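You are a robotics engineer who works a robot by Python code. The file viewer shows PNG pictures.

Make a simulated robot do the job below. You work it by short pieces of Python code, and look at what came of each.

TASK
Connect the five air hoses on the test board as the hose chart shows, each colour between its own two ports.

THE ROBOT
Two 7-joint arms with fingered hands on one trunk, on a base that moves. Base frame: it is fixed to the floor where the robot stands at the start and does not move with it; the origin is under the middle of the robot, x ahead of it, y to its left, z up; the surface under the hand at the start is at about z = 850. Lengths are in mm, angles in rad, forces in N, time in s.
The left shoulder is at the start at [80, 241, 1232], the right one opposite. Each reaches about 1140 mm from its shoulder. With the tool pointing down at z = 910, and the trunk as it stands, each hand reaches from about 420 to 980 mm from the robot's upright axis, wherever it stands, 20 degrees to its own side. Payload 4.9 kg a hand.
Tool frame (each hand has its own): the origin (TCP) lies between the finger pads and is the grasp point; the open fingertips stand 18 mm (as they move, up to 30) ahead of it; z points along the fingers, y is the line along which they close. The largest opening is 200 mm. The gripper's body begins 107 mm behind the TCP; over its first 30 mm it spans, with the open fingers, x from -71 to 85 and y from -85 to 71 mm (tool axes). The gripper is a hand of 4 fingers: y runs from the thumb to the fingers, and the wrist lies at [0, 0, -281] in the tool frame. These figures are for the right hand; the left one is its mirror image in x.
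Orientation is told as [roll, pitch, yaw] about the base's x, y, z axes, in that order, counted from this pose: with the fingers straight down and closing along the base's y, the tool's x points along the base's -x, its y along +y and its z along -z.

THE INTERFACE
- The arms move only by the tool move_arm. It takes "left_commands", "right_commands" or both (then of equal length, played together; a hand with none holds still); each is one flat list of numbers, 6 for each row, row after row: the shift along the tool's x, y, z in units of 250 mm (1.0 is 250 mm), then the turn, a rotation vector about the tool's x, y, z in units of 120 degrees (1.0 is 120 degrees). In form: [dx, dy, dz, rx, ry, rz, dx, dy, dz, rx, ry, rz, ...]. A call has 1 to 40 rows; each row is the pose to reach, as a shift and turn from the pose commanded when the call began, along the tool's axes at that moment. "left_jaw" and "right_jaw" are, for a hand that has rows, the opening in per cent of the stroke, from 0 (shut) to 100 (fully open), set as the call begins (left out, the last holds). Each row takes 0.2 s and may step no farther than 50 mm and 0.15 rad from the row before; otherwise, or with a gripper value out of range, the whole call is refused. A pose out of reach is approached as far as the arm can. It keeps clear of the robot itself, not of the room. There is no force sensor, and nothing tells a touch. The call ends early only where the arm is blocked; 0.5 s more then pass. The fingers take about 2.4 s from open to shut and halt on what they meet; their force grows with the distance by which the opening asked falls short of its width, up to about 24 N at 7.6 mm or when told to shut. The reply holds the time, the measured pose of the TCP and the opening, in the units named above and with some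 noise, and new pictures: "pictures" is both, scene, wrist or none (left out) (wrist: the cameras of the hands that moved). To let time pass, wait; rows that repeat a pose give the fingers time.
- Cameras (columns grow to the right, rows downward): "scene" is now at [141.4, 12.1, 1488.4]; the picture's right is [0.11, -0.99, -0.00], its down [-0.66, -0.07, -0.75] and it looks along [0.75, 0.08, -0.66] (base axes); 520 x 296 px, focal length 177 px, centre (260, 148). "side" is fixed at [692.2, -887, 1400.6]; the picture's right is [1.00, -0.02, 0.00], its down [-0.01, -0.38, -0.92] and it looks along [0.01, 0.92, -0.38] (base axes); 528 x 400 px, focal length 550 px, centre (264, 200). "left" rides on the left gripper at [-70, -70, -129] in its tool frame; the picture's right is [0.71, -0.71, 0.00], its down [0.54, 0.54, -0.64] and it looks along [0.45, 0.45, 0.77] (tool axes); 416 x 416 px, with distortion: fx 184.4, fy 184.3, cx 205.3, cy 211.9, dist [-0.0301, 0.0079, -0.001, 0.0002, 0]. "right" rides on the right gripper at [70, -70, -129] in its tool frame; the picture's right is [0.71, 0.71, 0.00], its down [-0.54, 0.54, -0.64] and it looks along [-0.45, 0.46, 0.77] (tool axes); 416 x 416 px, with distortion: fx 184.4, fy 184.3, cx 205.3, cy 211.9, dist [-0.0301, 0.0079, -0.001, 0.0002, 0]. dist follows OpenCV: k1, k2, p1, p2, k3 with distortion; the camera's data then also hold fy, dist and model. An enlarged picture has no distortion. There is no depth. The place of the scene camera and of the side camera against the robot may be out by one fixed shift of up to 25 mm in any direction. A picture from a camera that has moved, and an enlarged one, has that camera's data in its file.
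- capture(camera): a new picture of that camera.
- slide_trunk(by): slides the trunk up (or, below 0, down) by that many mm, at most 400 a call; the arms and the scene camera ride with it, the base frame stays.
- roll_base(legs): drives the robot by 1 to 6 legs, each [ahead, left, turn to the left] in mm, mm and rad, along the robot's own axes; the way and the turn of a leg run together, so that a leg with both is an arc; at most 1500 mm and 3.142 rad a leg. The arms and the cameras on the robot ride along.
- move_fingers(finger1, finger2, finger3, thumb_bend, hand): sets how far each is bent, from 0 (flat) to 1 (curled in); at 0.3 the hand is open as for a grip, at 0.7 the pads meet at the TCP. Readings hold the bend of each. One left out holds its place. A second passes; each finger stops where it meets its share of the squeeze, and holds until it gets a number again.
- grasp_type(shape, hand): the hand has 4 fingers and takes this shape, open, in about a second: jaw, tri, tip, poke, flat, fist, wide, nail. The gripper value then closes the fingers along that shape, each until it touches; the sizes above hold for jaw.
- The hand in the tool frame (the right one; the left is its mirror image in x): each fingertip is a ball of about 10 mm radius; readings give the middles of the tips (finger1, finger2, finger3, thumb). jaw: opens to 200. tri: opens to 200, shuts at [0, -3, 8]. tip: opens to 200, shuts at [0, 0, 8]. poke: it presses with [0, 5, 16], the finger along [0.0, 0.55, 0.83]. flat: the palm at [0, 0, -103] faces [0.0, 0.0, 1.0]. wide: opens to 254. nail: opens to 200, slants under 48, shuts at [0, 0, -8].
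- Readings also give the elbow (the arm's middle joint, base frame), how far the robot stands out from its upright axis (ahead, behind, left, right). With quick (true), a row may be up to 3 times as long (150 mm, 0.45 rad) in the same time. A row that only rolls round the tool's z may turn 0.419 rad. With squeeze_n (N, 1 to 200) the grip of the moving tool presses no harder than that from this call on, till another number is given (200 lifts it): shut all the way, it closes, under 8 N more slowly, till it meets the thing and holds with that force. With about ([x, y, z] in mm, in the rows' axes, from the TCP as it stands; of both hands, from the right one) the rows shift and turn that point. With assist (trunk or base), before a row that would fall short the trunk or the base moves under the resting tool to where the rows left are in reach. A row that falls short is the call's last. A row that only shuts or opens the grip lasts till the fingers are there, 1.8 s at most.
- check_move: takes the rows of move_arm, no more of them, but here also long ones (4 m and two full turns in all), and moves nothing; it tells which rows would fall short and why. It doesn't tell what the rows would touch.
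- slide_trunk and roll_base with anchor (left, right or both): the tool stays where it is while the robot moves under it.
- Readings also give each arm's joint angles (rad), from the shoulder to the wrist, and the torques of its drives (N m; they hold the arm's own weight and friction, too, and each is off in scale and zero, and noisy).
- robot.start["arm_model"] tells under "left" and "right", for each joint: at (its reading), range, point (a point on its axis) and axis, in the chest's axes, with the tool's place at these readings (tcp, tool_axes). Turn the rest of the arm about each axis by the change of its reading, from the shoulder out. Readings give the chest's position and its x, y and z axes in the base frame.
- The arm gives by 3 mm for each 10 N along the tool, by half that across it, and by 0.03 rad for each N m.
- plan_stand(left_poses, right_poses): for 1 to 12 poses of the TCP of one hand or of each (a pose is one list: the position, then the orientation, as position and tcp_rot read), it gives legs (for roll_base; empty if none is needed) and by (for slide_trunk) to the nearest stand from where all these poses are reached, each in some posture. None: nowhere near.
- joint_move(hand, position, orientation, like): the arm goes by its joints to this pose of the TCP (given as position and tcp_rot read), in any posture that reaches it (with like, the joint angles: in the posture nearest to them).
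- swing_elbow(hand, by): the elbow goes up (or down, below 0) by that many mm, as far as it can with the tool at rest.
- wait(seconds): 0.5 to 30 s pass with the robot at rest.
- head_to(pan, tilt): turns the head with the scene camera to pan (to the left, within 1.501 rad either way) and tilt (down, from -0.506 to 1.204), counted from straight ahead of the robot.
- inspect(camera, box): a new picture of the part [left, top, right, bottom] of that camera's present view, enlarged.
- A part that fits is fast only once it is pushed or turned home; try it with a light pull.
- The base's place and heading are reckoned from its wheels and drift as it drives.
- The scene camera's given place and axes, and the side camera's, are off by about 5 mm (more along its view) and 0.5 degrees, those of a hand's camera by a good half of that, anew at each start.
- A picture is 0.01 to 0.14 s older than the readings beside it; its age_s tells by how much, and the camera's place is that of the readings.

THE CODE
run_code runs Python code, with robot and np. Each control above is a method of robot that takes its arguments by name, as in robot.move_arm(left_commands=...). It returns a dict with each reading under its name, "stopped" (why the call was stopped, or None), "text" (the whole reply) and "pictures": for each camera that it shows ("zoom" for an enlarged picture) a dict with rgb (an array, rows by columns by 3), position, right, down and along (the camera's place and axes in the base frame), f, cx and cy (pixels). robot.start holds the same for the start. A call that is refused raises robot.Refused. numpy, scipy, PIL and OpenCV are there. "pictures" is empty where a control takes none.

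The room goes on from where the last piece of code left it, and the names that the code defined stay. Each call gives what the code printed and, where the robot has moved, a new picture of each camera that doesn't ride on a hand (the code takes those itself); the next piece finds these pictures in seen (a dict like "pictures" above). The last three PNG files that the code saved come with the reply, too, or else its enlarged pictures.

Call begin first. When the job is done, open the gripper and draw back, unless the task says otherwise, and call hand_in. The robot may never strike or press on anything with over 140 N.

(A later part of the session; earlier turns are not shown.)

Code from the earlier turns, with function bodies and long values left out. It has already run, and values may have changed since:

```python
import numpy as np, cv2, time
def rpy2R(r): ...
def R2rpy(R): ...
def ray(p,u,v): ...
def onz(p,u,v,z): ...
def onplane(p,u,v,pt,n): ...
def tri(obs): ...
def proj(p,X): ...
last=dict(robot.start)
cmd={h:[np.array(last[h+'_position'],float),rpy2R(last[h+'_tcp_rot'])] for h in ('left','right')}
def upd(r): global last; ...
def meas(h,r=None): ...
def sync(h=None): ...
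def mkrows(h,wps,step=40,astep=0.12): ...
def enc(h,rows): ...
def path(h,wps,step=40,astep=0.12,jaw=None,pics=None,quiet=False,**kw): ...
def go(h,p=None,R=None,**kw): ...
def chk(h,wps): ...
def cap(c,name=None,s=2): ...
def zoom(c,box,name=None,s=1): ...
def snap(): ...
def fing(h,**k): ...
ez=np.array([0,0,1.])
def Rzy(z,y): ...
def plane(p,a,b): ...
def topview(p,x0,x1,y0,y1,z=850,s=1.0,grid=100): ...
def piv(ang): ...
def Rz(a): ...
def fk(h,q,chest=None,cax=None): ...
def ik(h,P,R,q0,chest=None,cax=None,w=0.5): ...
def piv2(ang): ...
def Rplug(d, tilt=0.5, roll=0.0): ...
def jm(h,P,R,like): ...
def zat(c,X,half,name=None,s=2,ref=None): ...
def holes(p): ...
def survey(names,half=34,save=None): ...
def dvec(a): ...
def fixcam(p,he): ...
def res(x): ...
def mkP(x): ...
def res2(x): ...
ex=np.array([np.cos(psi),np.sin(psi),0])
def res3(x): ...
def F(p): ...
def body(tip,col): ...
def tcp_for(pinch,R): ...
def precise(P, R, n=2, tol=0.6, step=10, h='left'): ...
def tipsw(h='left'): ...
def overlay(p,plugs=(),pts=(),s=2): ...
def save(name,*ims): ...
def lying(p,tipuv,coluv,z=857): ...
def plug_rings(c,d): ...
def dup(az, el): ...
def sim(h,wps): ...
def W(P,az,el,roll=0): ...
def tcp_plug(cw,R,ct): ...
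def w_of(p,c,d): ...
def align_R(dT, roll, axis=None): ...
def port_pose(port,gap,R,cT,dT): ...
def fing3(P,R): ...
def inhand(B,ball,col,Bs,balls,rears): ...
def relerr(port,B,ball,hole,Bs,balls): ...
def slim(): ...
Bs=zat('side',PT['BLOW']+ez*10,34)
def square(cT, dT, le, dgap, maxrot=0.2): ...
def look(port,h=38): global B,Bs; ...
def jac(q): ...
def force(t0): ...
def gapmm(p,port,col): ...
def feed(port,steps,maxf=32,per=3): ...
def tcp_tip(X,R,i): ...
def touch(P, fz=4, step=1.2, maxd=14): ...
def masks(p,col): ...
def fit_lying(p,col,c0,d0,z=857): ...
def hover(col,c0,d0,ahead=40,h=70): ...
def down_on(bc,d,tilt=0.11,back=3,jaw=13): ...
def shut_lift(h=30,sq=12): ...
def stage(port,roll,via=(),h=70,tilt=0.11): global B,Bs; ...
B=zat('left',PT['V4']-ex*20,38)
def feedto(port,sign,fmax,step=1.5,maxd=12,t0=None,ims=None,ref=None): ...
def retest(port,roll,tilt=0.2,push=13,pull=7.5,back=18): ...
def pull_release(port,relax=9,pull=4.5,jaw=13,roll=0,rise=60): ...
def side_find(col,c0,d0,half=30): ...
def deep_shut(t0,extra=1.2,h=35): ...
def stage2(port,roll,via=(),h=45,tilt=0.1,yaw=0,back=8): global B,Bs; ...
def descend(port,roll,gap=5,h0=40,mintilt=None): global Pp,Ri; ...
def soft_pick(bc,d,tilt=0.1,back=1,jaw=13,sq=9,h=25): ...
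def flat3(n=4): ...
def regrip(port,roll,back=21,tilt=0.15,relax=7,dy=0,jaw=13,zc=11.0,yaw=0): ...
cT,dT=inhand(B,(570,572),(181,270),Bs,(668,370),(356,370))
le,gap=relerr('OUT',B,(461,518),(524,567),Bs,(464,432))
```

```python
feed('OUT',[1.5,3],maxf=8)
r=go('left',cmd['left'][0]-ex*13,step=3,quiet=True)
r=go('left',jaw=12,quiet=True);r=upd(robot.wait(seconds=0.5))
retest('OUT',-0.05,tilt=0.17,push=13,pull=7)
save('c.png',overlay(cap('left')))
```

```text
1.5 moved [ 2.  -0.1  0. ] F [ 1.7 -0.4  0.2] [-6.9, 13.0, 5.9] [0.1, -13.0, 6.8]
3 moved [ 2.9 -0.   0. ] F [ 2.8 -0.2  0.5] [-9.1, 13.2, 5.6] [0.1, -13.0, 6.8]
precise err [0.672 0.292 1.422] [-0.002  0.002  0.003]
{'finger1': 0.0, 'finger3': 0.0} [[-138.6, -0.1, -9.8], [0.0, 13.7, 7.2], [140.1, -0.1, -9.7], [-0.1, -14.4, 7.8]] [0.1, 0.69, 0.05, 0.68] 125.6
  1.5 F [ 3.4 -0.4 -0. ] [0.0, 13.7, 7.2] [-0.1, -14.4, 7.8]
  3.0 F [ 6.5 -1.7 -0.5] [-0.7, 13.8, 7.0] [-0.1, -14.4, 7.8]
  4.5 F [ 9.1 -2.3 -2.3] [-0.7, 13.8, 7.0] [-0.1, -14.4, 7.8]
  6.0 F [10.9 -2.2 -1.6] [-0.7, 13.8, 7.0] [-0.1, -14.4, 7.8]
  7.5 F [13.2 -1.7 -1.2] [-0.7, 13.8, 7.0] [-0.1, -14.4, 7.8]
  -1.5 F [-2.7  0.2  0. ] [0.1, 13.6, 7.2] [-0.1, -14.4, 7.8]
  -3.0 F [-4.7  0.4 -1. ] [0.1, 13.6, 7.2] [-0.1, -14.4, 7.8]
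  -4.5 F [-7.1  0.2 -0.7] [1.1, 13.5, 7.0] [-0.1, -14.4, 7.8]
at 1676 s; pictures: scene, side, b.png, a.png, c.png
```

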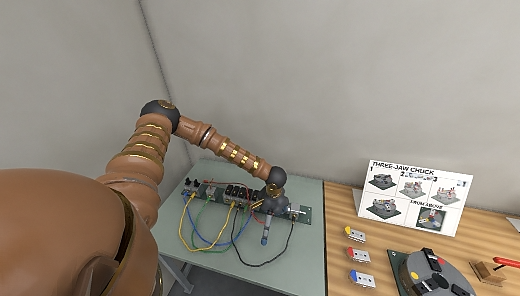

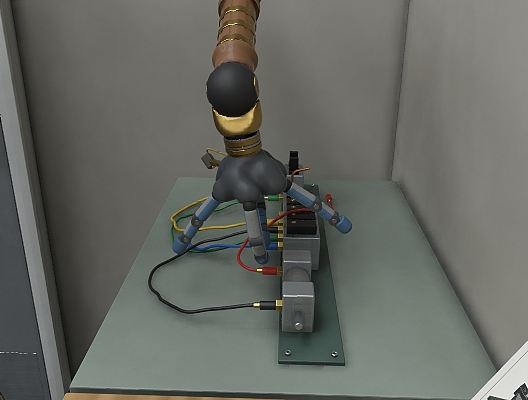

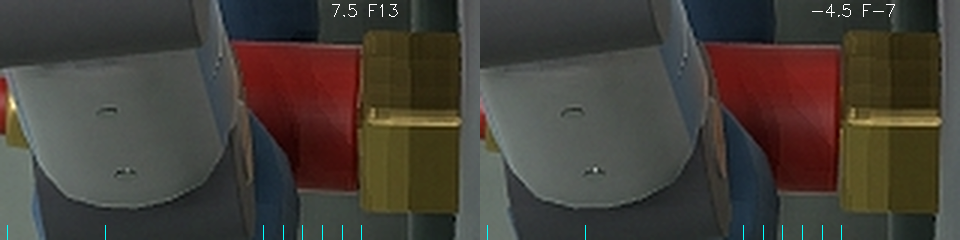

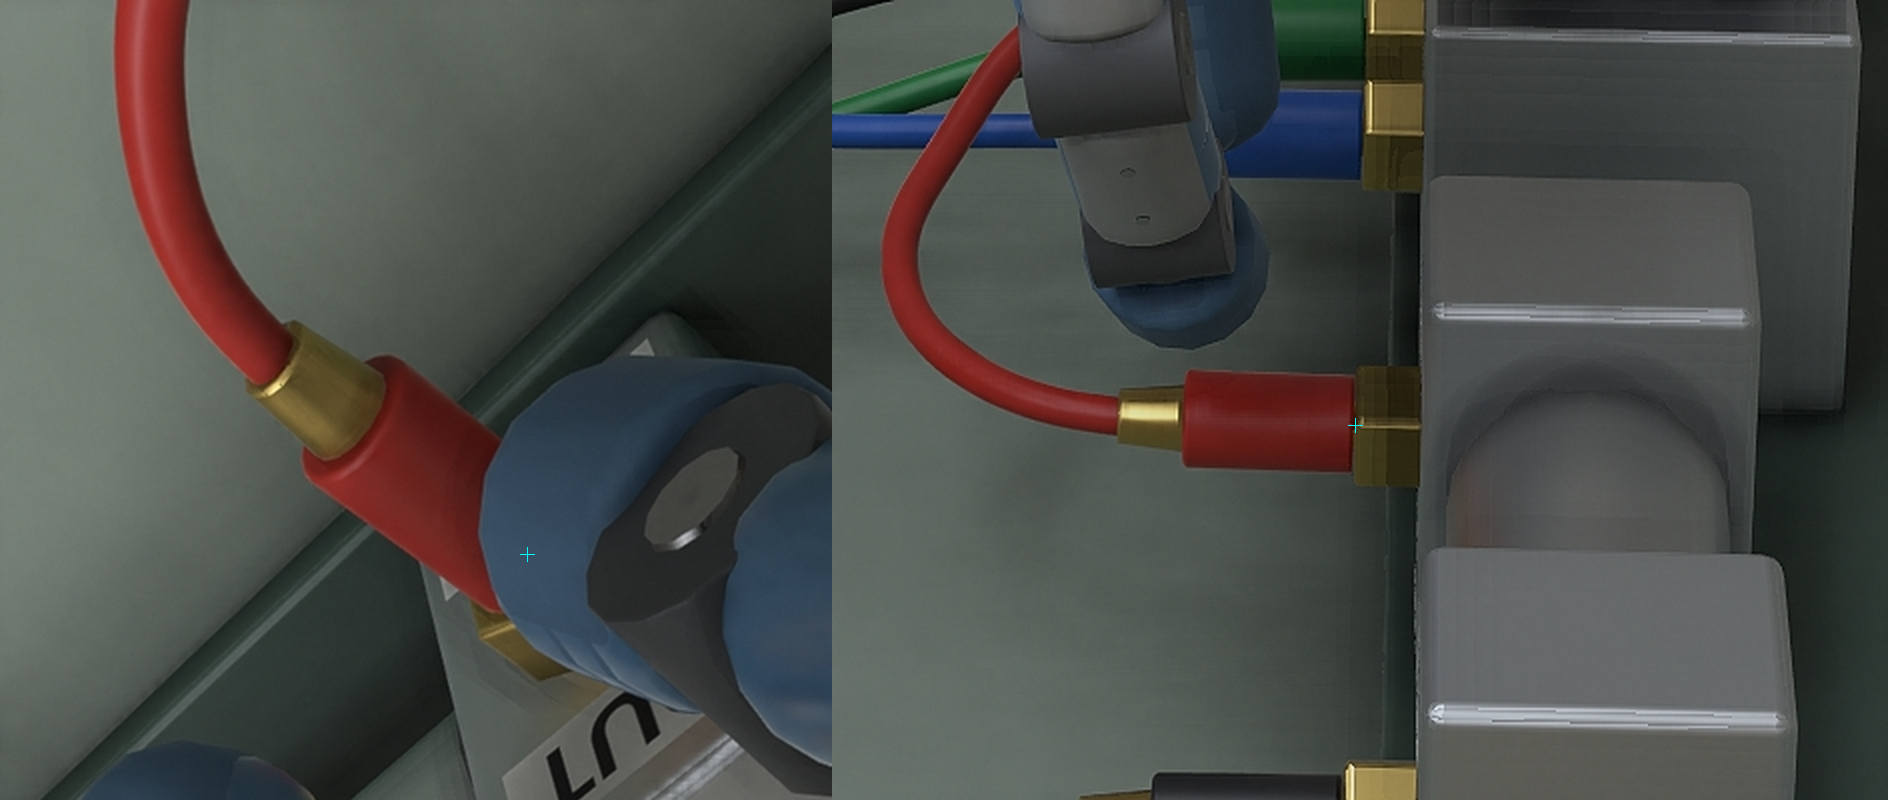

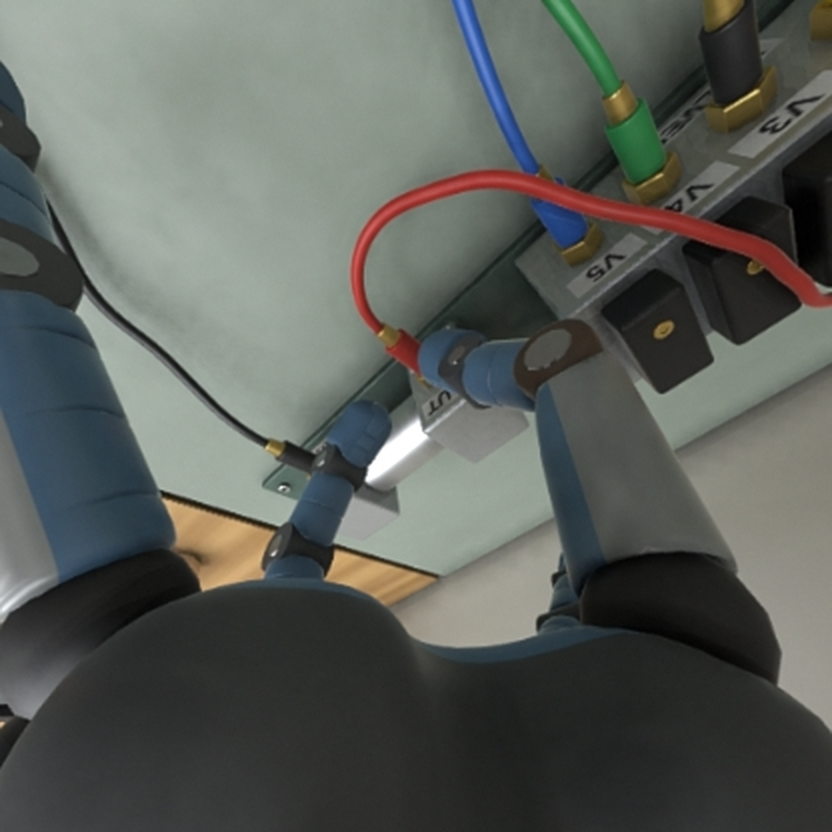

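```python
r=go('left',cmd['left'][0]+ez*100,step=20,quiet=True)
wp=[W([780,150,1100],0.5,0.1),W([900,380,1040],1.3,0.1)]
if sim('left',wp):
    r=path('left',wp,step=30);r=upd(robot.wait(seconds=0.5));print(r['left_joint angles'],r['left_elbow'])
    ref=cap('left');S=zat('side',[860,330,880],40)
    save('a.png',overlay(ref),overlay(S))
    save('b.png',topview(F(ref),740,1040,150,520,z=857,s=2.5,grid=50))
```

```text
left at [ 901.1  382.7 1039.1] rpy [-0.006  0.092 -1.896] err [ 1.1  2.7 -0.9] 0.012 w 25.6 t 1681.2
[1.237, 1.688, -1.998, 1.408, 1.67, -1.187, 0.117] [522.9, 476.9, 1471.0]
at 1682 s; pictures: scene, side, a.png, b.png
```

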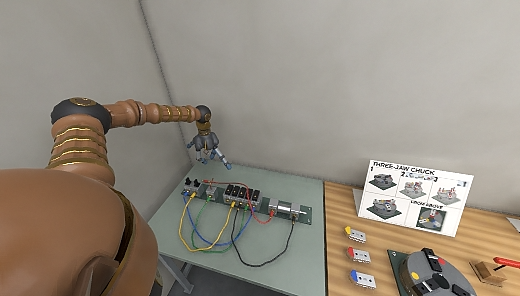

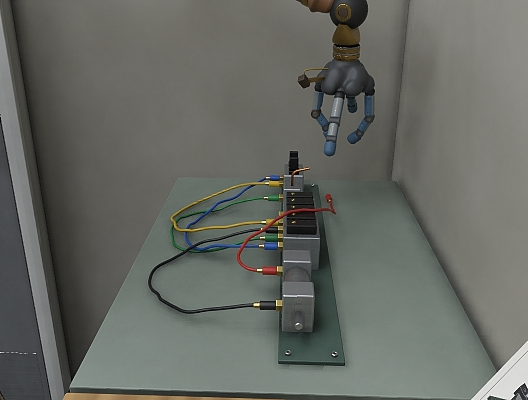

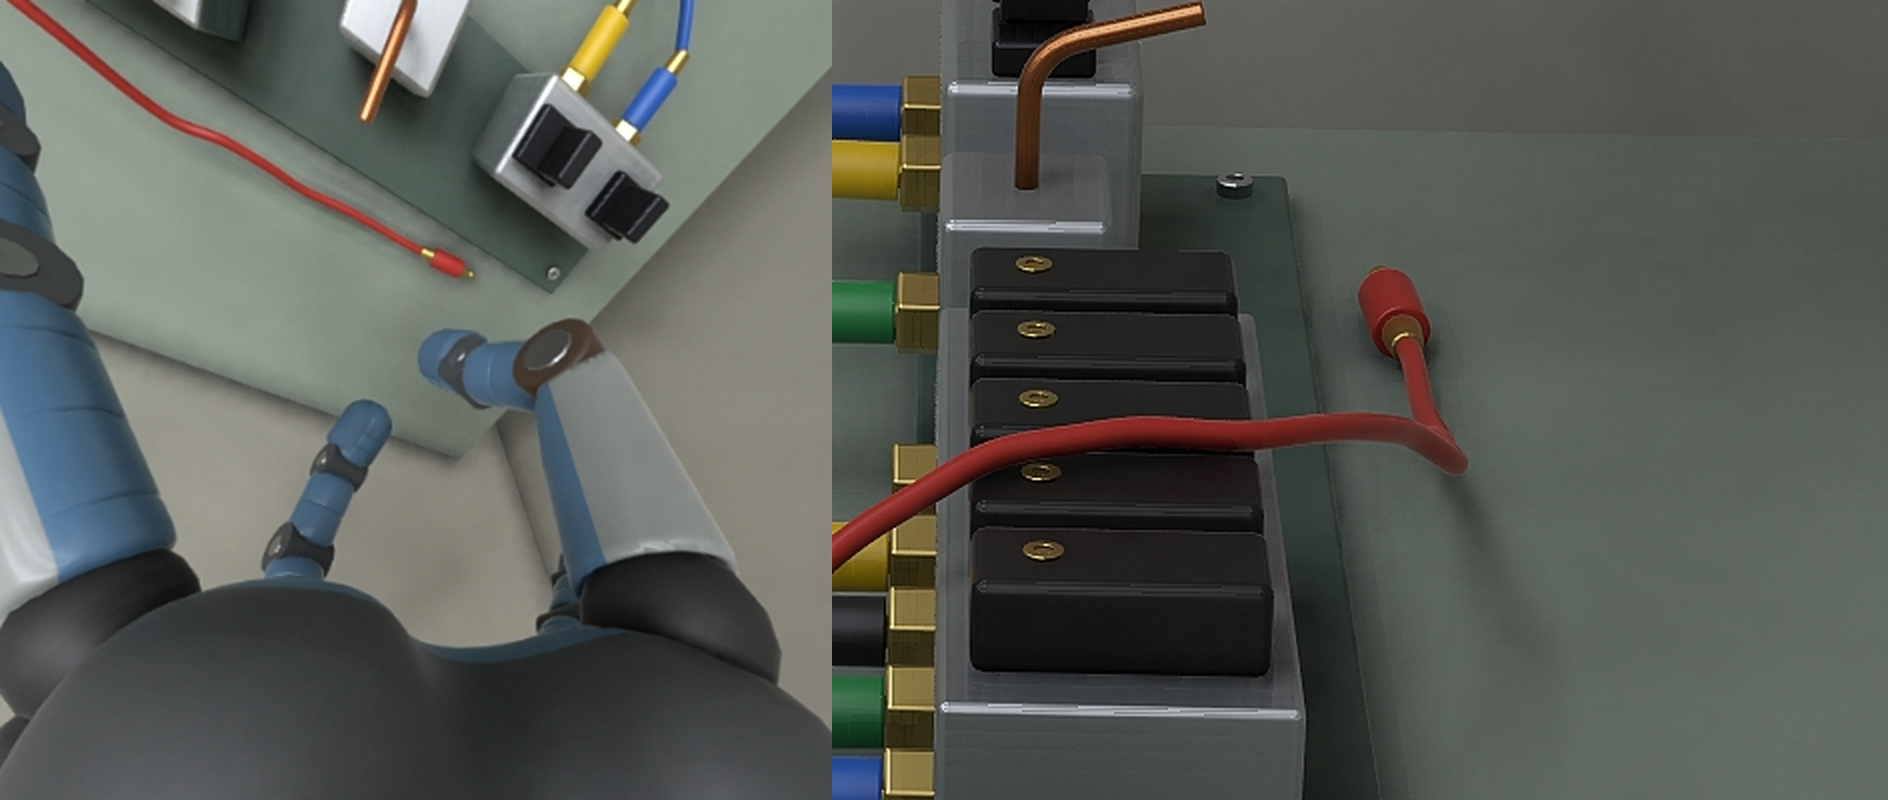

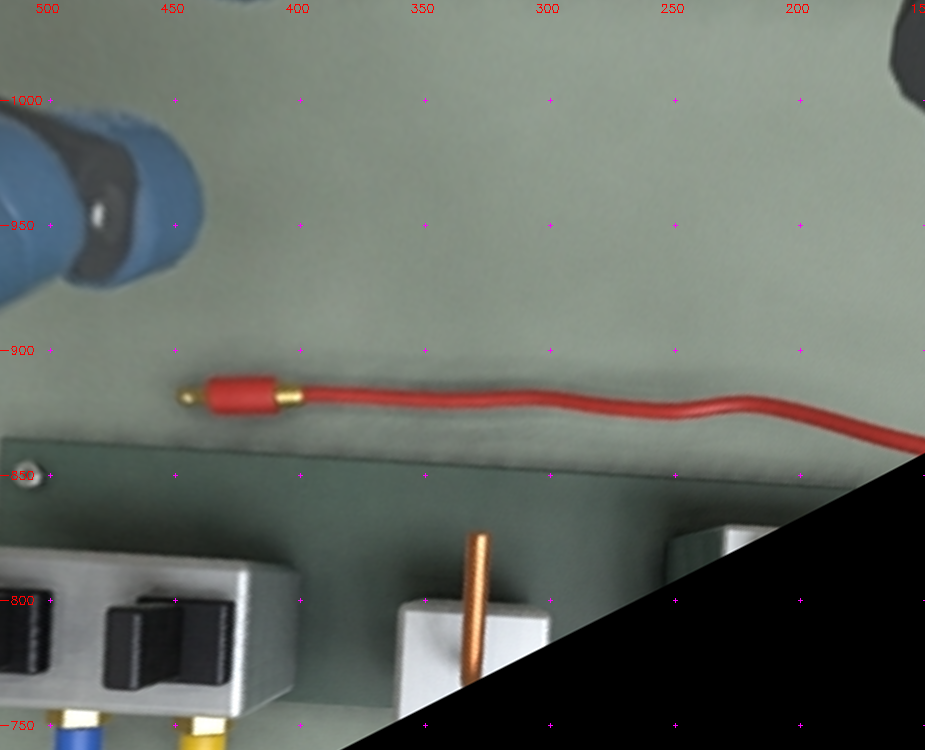

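```python
M=zat('left',[882,423,857],30);c,d=fit_lying(M,'red',[882,423,857],np.array([0,1,0.]))
r=go('left',jaw=16,quiet=True);print(r['left_fingertips'])
R=Rplug(d,0.1,-0.16);l=np.cross(ez,d)
Xt=c+l*19-d*2;Xt[2]=873
P=tcp_tip(Xt,R,3);print(P)
if sim('left',[(P+[10,0,70],R),(P,R),(P+[45,0,-8],Rplug(d,0.1,0))]):
    r=path('left',[(P+[10,0,70],R),(P+[4,0,30],R)],step=15);r=upd(robot.wait(seconds=0.5));print(np.round(tipsw(),1))
    S=zat('side',[850,423,920],45);M=zat('left',c,50);c2,d2=fit_lying(M,'red',c,d)
    save('a.png',overlay(M,[(c2,d2)]),overlay(S))
```

```text
plug [881.945 422.505 857.   ] [-0.016  1.     0.   ] score 9943
[[-145.5, -0.2, -12.4], [0.2, 25.0, 7.8], [146.6, -0.1, -12.3], [0.8, -26.4, 8.6]]
[890.416 418.983 877.163]
left at [893.6 420.5 904.8] rpy [-0.17   0.099 -1.57 ] err [-0.816  1.517 -2.363] 0.009 w 31.4 t 1685.1
[[895.6 274.8 902.5]
 [916.9 422.2 892.9]
 [895.5 565.5 931.3]
 [866.1 422.  900.8]]
plug [882.493 414.811 857.   ] [0.033 0.999 0.   ] score 5461
at 1686 s; pictures: scene, side, a.png
```

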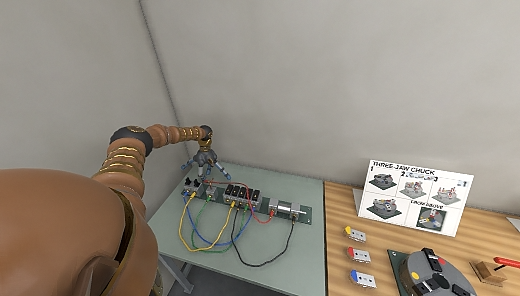

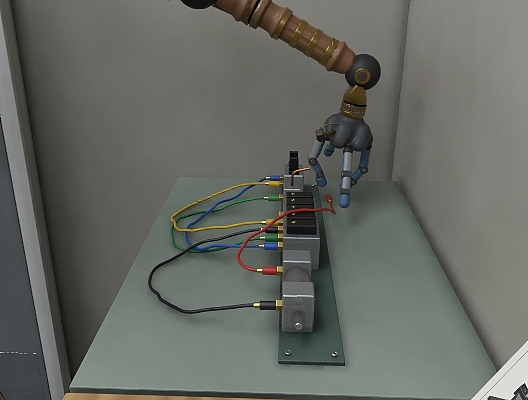

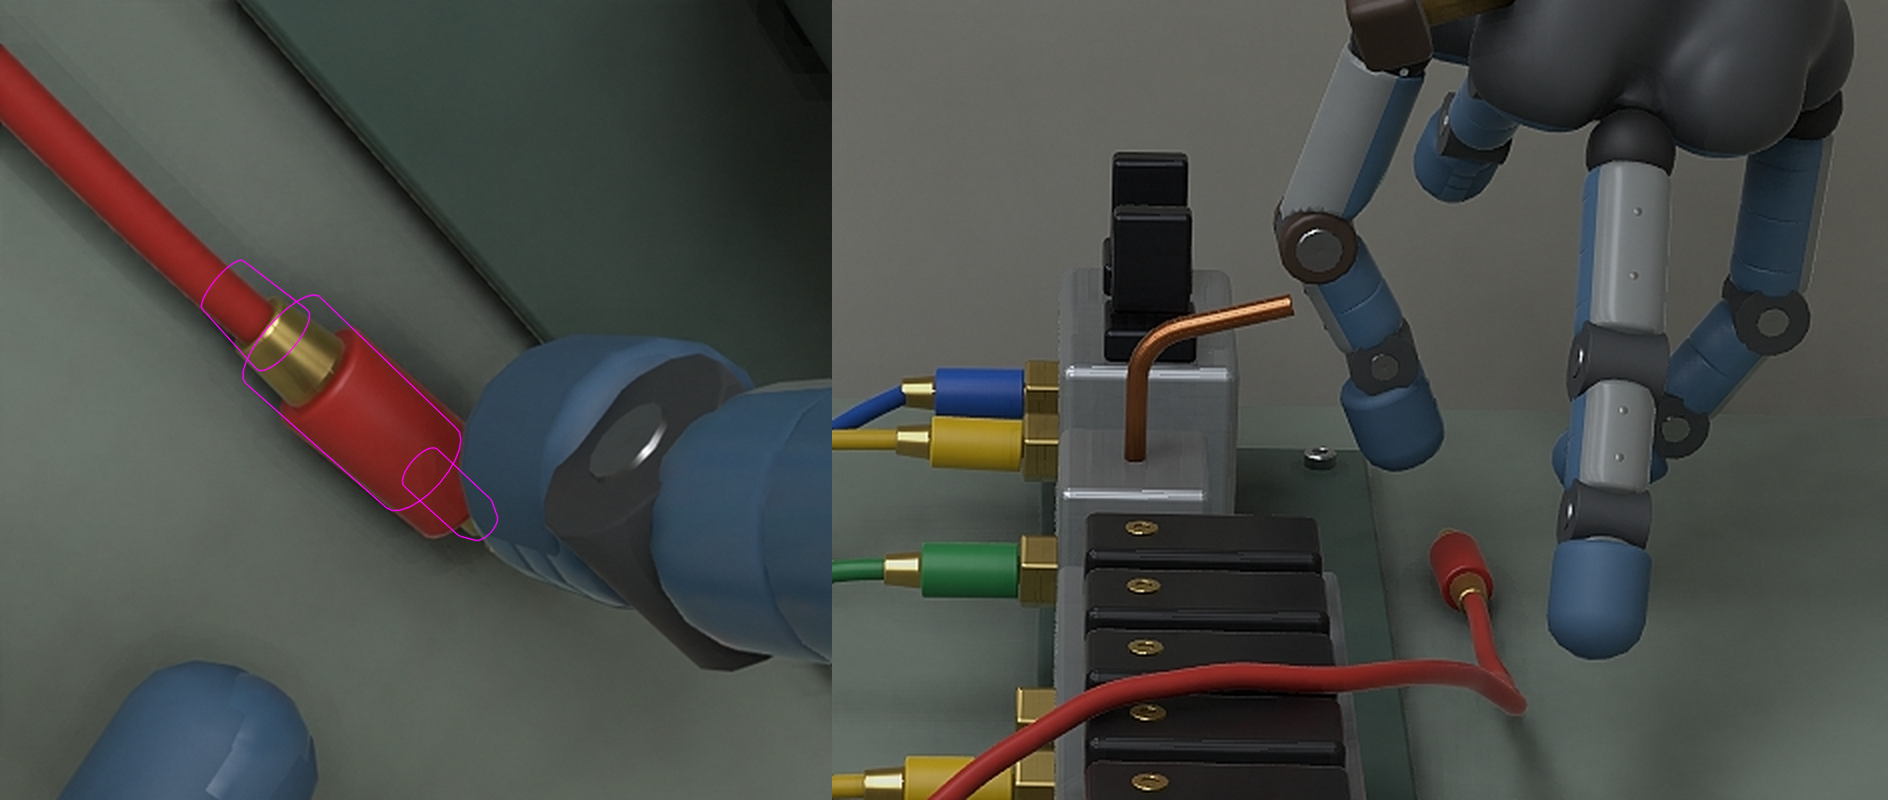

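```python
r=go('left',P+[0,0,12],R,step=6,quiet=True);r=upd(robot.wait(seconds=0.5));precise(P+[0,0,12],R,n=2);t0=np.array(last['left_joint torques'])
off=cmd['left'][0]-(P+[0,0,12])
def th(x,z,roll):
    R_=Rplug(d,0.1,roll);X=np.array([x,Xt[1],z]);return (tcp_tip(X,R_,3)+off,R_)
for x,z,ro in ((863,877,-0.16),(863.5,872.5,-0.16),(868,869,-0.12),(872,865.5,-0.06),(878,864,-0.02),(888,864,0),(898,864,0)):
    p_,R_=th(x,z,ro);r=go('left',p_,R_,step=3,astep=0.02,quiet=True);r=upd(robot.wait(seconds=0.5));f=force(t0);print(x,z,np.round(f,1),np.round(tipsw()[[1,3]],1).tolist())
    if np.linalg.norm(f)>7: break
S=zat('side',[870,423,900],45);M=zat('left',[900,422,857],50)
save('a.png',overlay(M),overlay(S))
```

```text
precise err [ 0.884  1.017 -0.163] [0.    0.009 0.002]
863 877 [-0.3 -0.3  0.4] [[916.3, 421.9, 869.1], [865.5, 421.7, 876.9]]
863.5 872.5 [-0.5 -0.1  0.8] [[914.7, 420.6, 864.8], [863.9, 420.4, 872.6]]
868 869 [-0.2 -0.1  0. ] [[919.6, 420.5, 862.4], [868.5, 420.2, 868.2]]
872 865.5 [ 0.1 -0.3 -0.6] [[924.9, 420.4, 862.6], [873.6, 420.1, 865.3]]
878 864 [ 0.6 -0.2 -0.6] [[931.0, 421.2, 862.6], [879.6, 421.0, 863.2]]
888 864 [ 1.  -0.2 -0.9] [[940.6, 420.9, 863.5], [889.2, 420.6, 863.1]]
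898 864 [ 0.8 -0.1 -0.2] [[950.7, 421.6, 862.8], [899.3, 421.4, 862.4]]
at 1700 s; pictures: scene, side, a.png
```

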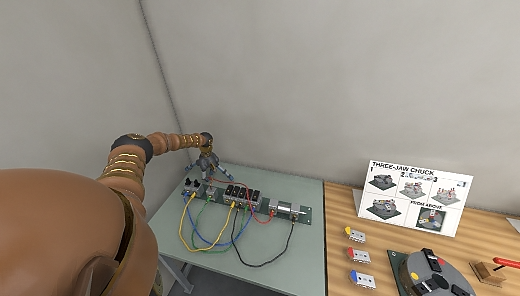

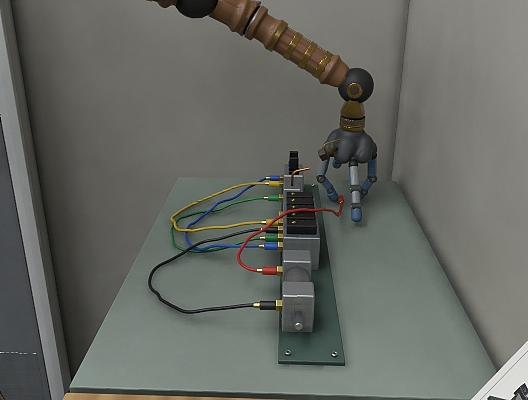

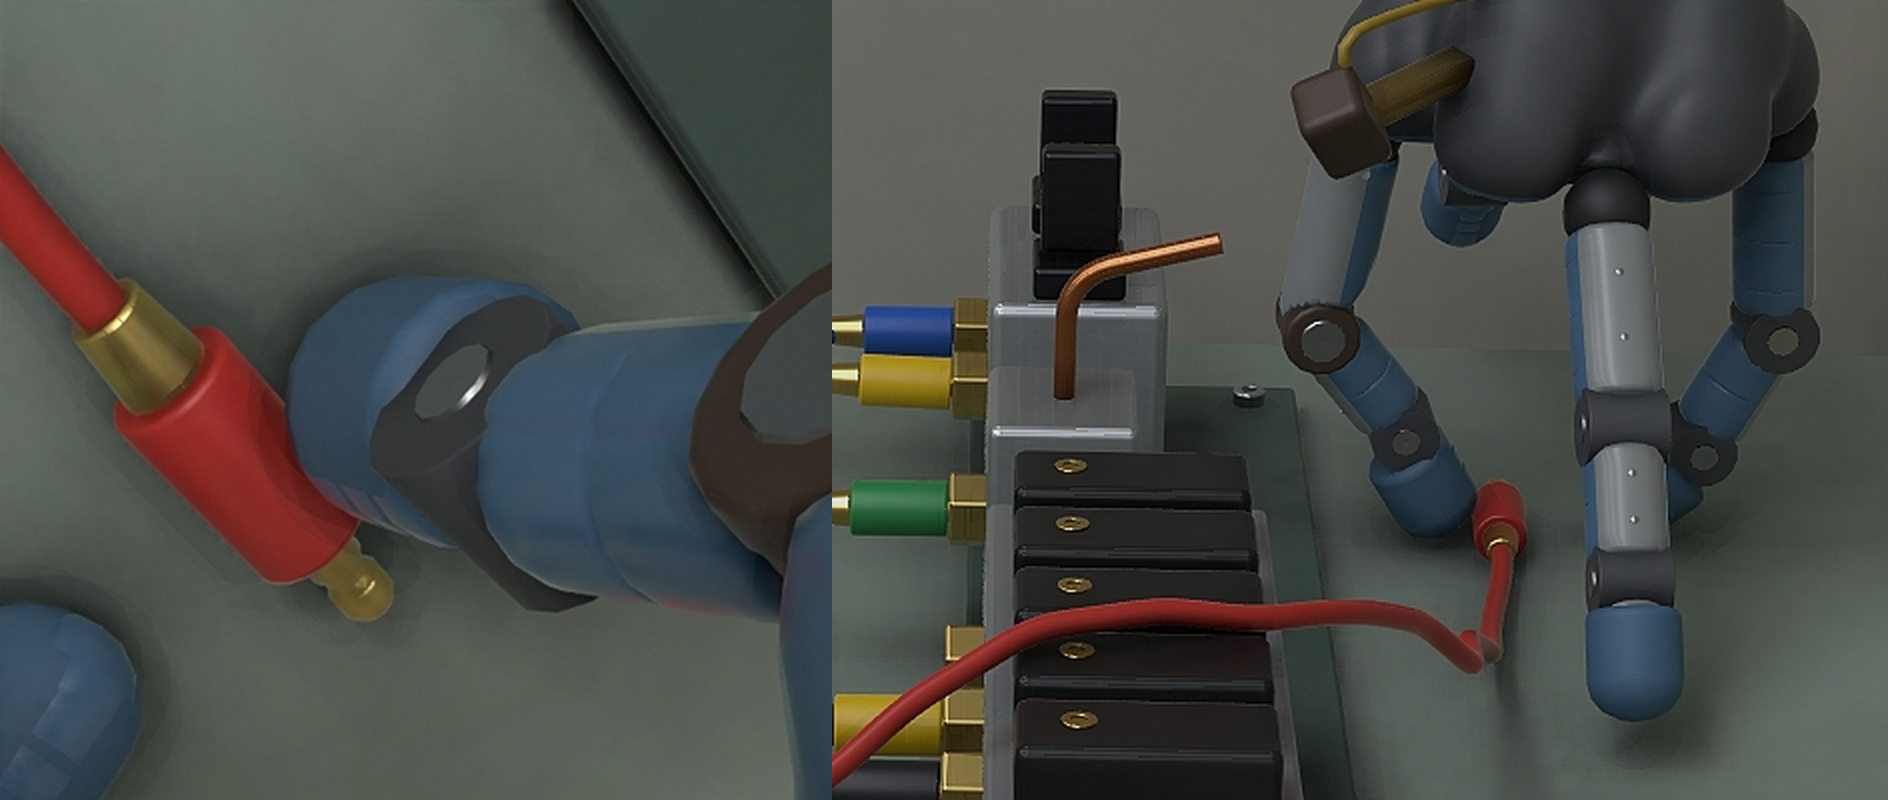

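```python
c,d=lying(M,(361,589),(103,308));c,d=fit_lying(M,'red',c,d)
R=Rplug(d,0.1,0);pin=np.array([c[0],c[1],864.])-d*2
r=go('left',tcp_for(pin,R)+off,R,step=3,astep=0.03,quiet=True);r=go('left',jaw=13,quiet=True);r=upd(robot.wait(seconds=0.5));print(np.round(tipsw(),1))
M=zat('left',c,45);c2,d2=fit_lying(M,'red',c,d);save('a.png',overlay(M,[(c2,d2)],[pin-ez*7]))
```

```text
centre [912.118 411.281 857.   ] d [0.129 0.992 0.   ] len 46.6
plug [912.34  411.235 857.   ] [0.133 0.991 0.   ] score 9210
[[893.9 264.8 869.4]
 [934.9 408.1 861.9]
 [930.2 552.8 896.9]
 [889.9 414.2 861.4]]
plug [910.101 413.854 857.   ] [0.149 0.989 0.   ] score 11434
at 1703 s; pictures: scene, side, a.png
```

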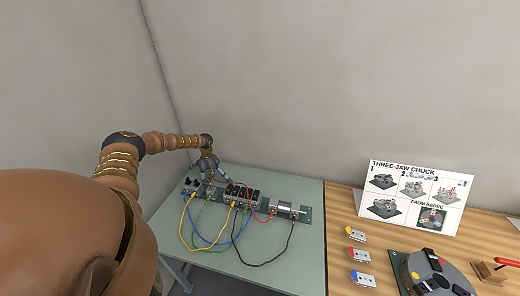

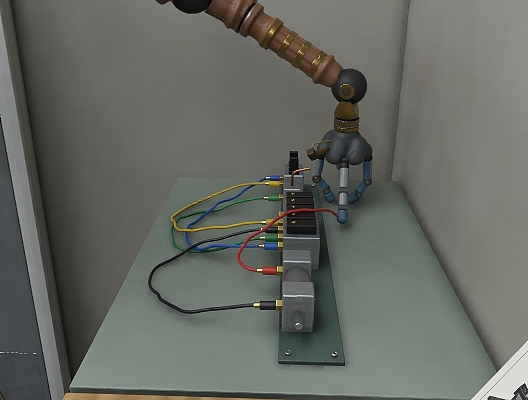

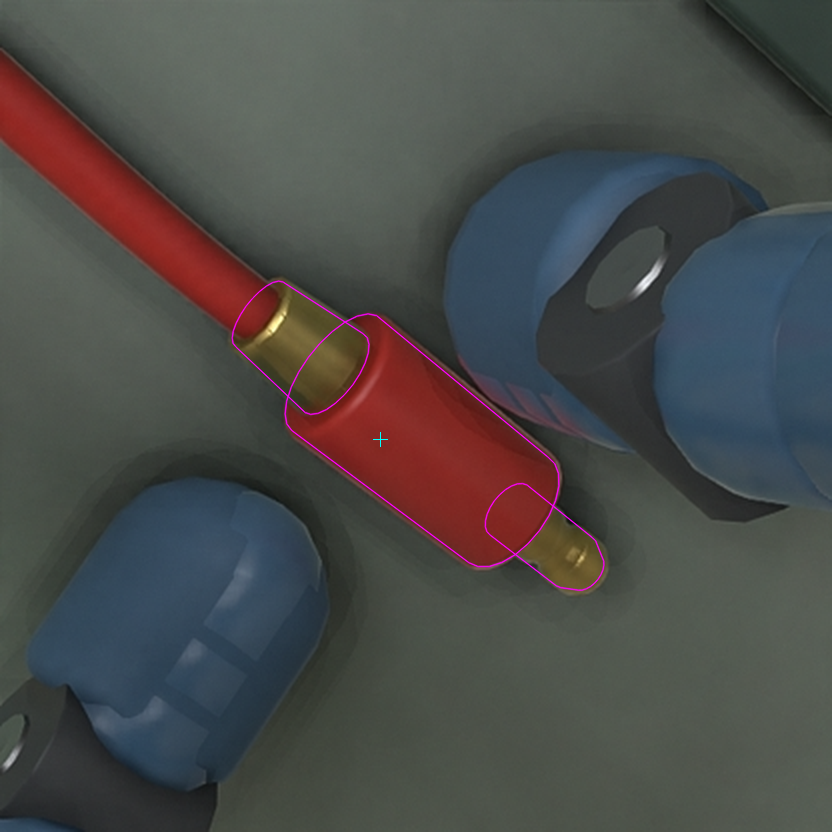

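```python
r=go('left',cmd['left'][0]+[-2,1.2,4],Rplug(d2,0.1,0),step=3,quiet=True)
t0=touch(cmd['left'][0],fz=3,step=1.2,maxd=11)
r=go('left',cmd['left'][0]-ez*1.2,quiet=True);print('press',np.round(force(t0),1),np.round(tipsw()[:,2],1))
r=go('left',jaw=0,squeeze_n=10,quiet=True);print('shut',r['left_fingertips'],np.round(force(t0),1))
r=upd(robot.wait(seconds=0.5));A=zat('left',meas('left')[0],45)
r=go('left',cmd['left'][0]+ez*25,step=8,quiet=True);print('lift',r['left_fingertips'],r['left_gripper_width'],r['left_joint angles'])
r=fing('left',finger1=0.0,finger3=0.0)
A2=zat('left',meas('left')[0],45);save('a.png',overlay(A),overlay(A2))
```

```text
touch after 7.2 F [ 1.  -0.9 -3.6] lag 0.5 tips z [867.8 860.7 896.1 860.3]
press [ 3. -1. -9.] [868.1 861.1 896.8 860.4]
shut [[-146.3, 0.3, -13.3], [0.1, 15.6, 9.1], [145.3, -1.1, -13.4], [0.4, -13.4, 8.9]] [ 1.4  0.3 -8.8]
lift [[-115.5, 0.3, 6.1], [0.3, 14.8, 9.1], [116.9, -0.5, 6.2], [-0.2, -12.4, 7.9]] 6.5 [1.145, 1.477, -2.108, 1.134, 1.614, -1.061, 0.182]
{'finger1': 0.0, 'finger3': 0.0} [[-125.8, -0.7, -0.5], [0.3, 14.8, 9.1], [126.7, -0.3, -1.7], [-0.2, -12.4, 7.9]] [0.19, 0.68, 0.19, 0.69] 112.4
at 1715 s; pictures: scene, side, a.png
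```

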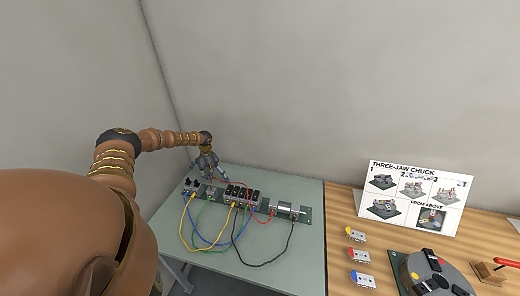

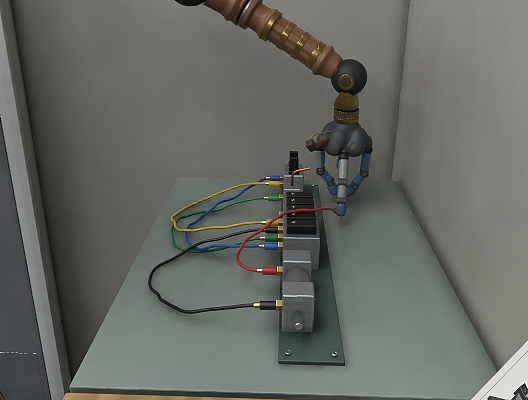

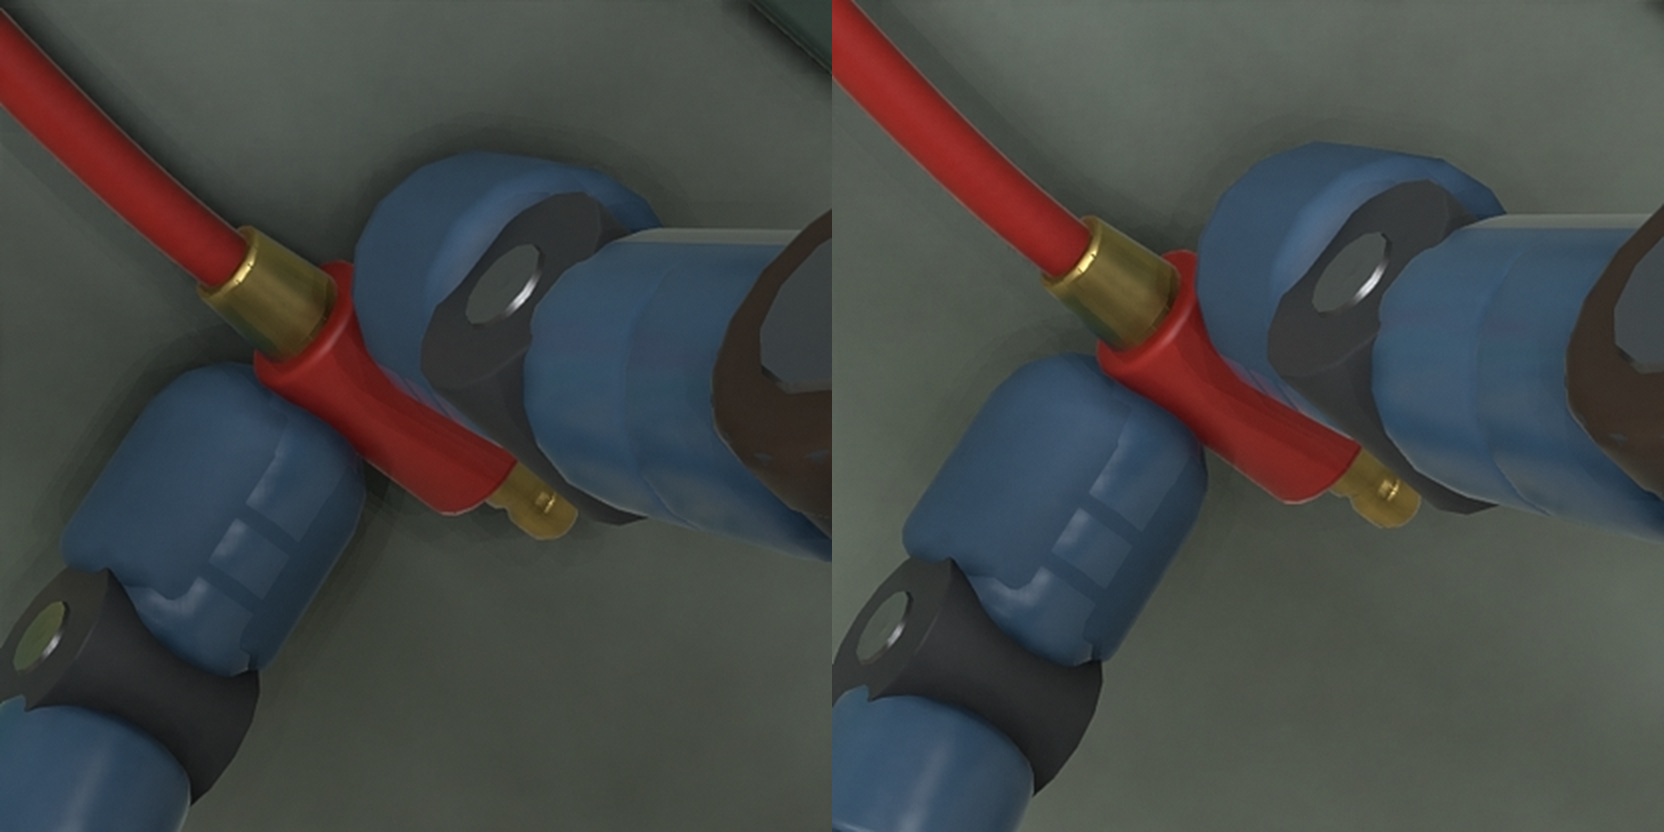

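```python
r=go('left',cmd['left'][0]+ez*45,step=10,quiet=True);flat3()
wp=[W([900,395,1010],1.45,0.15),W([865,345,1100],1.2,0.2),W([785,290,1160],0.8,0.2),W([680,270,1150],0.35,0.15),W([590,260,1080],0.1,0.12)]
if sim('left',wp):
    r=path('left',wp,step=20,astep=0.07);print(r['left_fingertips'],r['left_joint angles'],r['left_elbow'])
    A2=zat('left',meas('left')[0],45);save('a.png',overlay(A2),overlay(cap('left')))
    save('b.png',overlay(zoom('side',[100,80,380,340])))
```

```text
{'finger1': 0.0, 'finger3': 0.0} [[-139.4, 0.1, -9.5], [0.3, 14.8, 9.1], [138.3, 0.6, -8.1], [-0.2, -12.4, 7.9]] [0.09, 0.68, 0.11, 0.69] 125.6
left at [ 590.1  259.9 1081.5] rpy [-0.001  0.12  -3.099] err [ 0.1 -0.1  1.5] 0.003 w 125.6 t 1723.9
[[-139.4, 0.1, -9.5], [0.3, 14.8, 9.1], [138.3, 0.6, -8.1], [-0.2, -12.4, 7.9]] [1.723, 1.834, -1.939, 2.478, 1.326, -1.084, -0.445] [329.5, 559.9, 1537.6]
at 1724 s; pictures: scene, side, a.png, b.png
```

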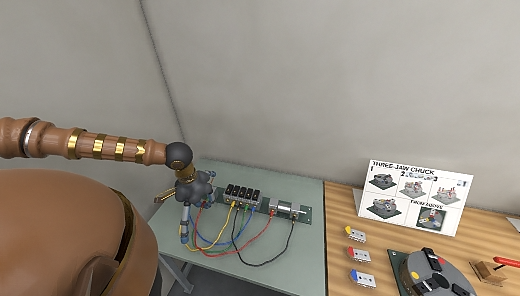

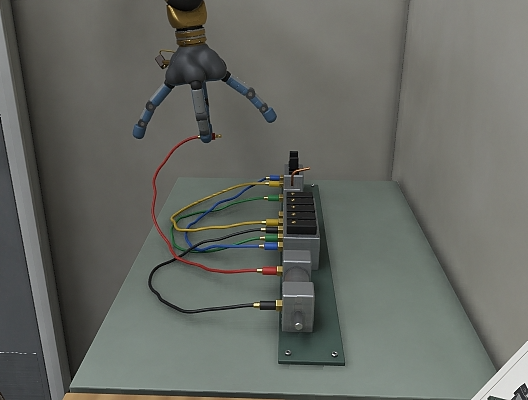

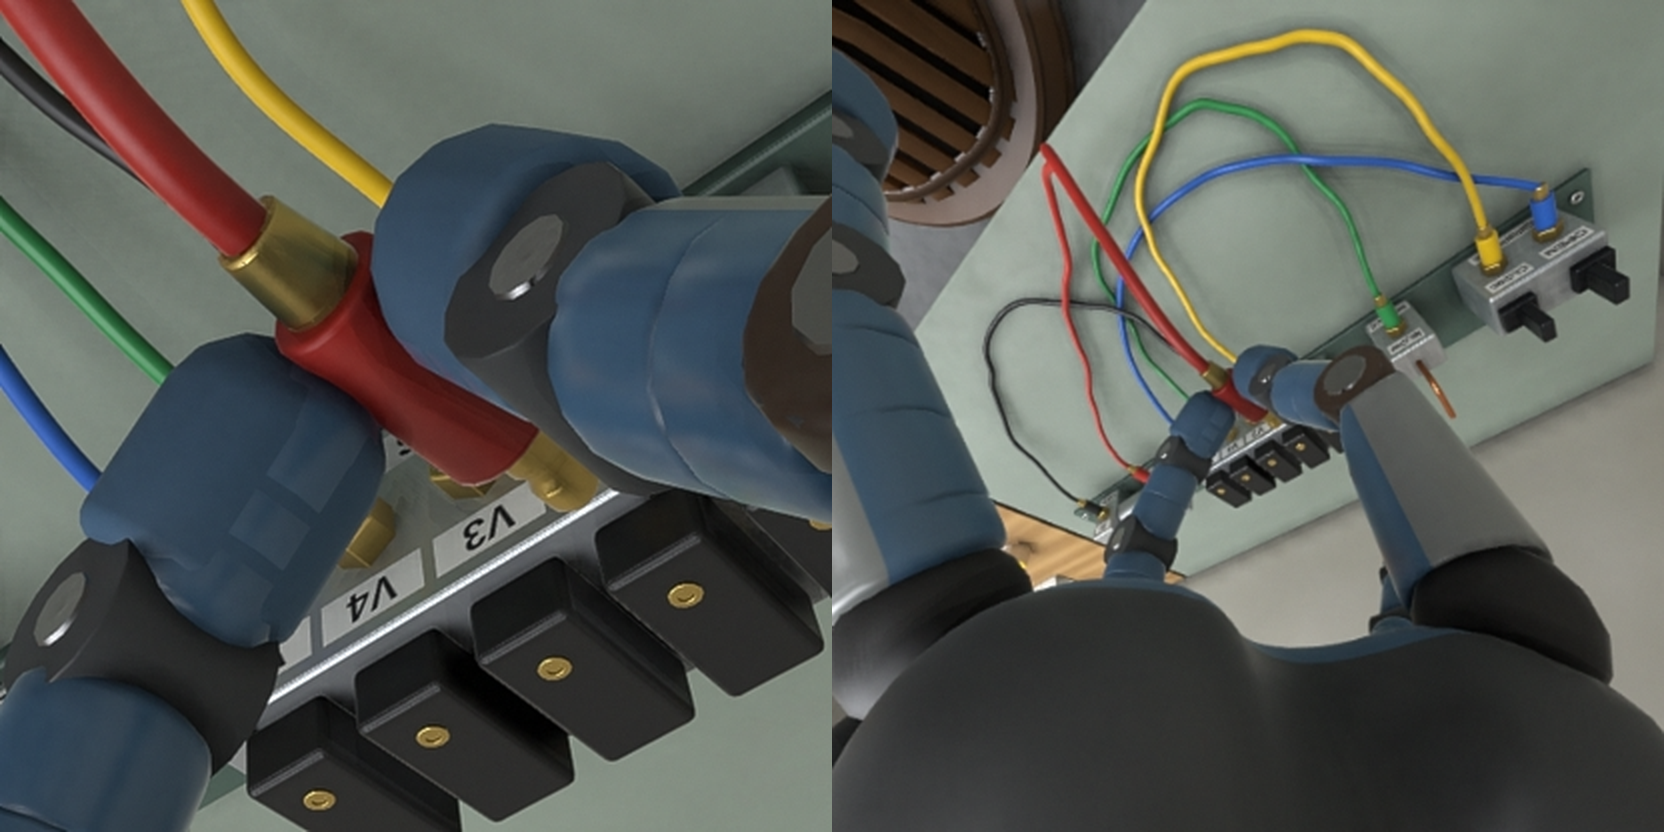

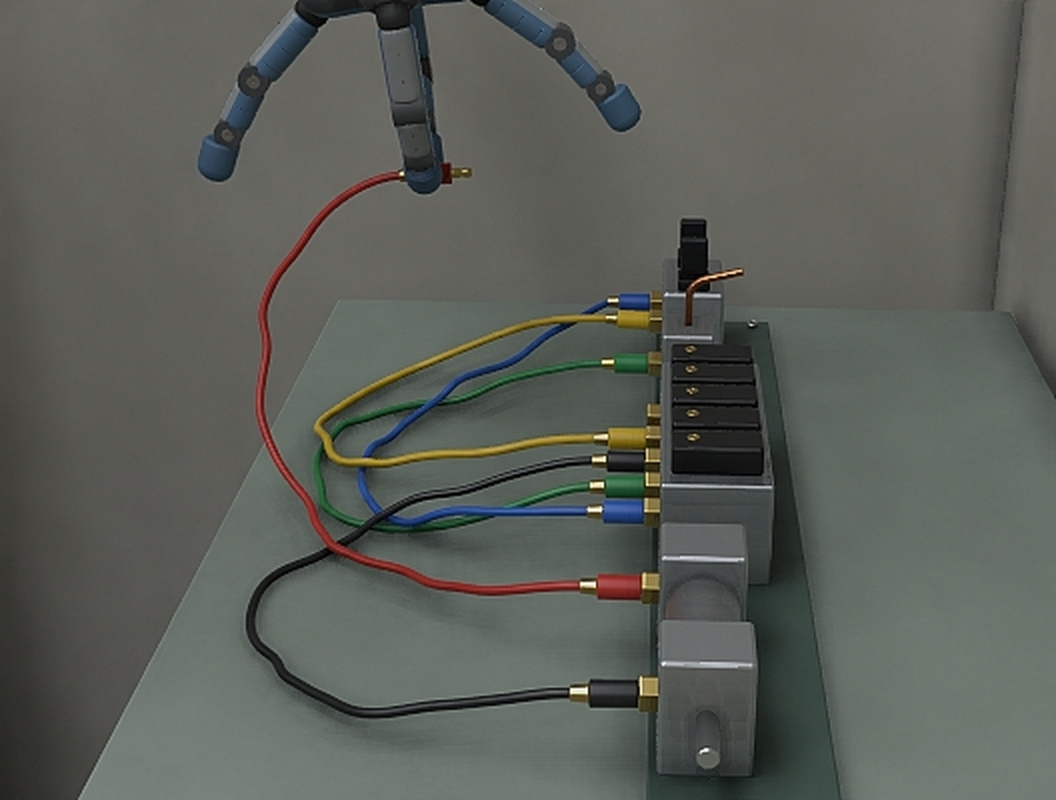

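```python
stage2('V1',0.3,via=[W([640,255,1010],0.0,0.13,0.15)],h=50,tilt=0.14)
```

```text
left at [705.1 254.8 951.6] rpy [0.302 0.128 3.127] err [-2.289 -0.242 -0.008] 0.007 w 125.6 t 1727.2
[[-139.4, 0.1, -9.5], [0.3, 14.8, 9.1], [138.3, 0.6, -8.1], [-0.2, -12.4, 7.9]] [1.63, 1.534, -2.063, 2.0, 1.508, -0.855, -0.977]
at 1728 s; pictures: scene, side, a.png
```

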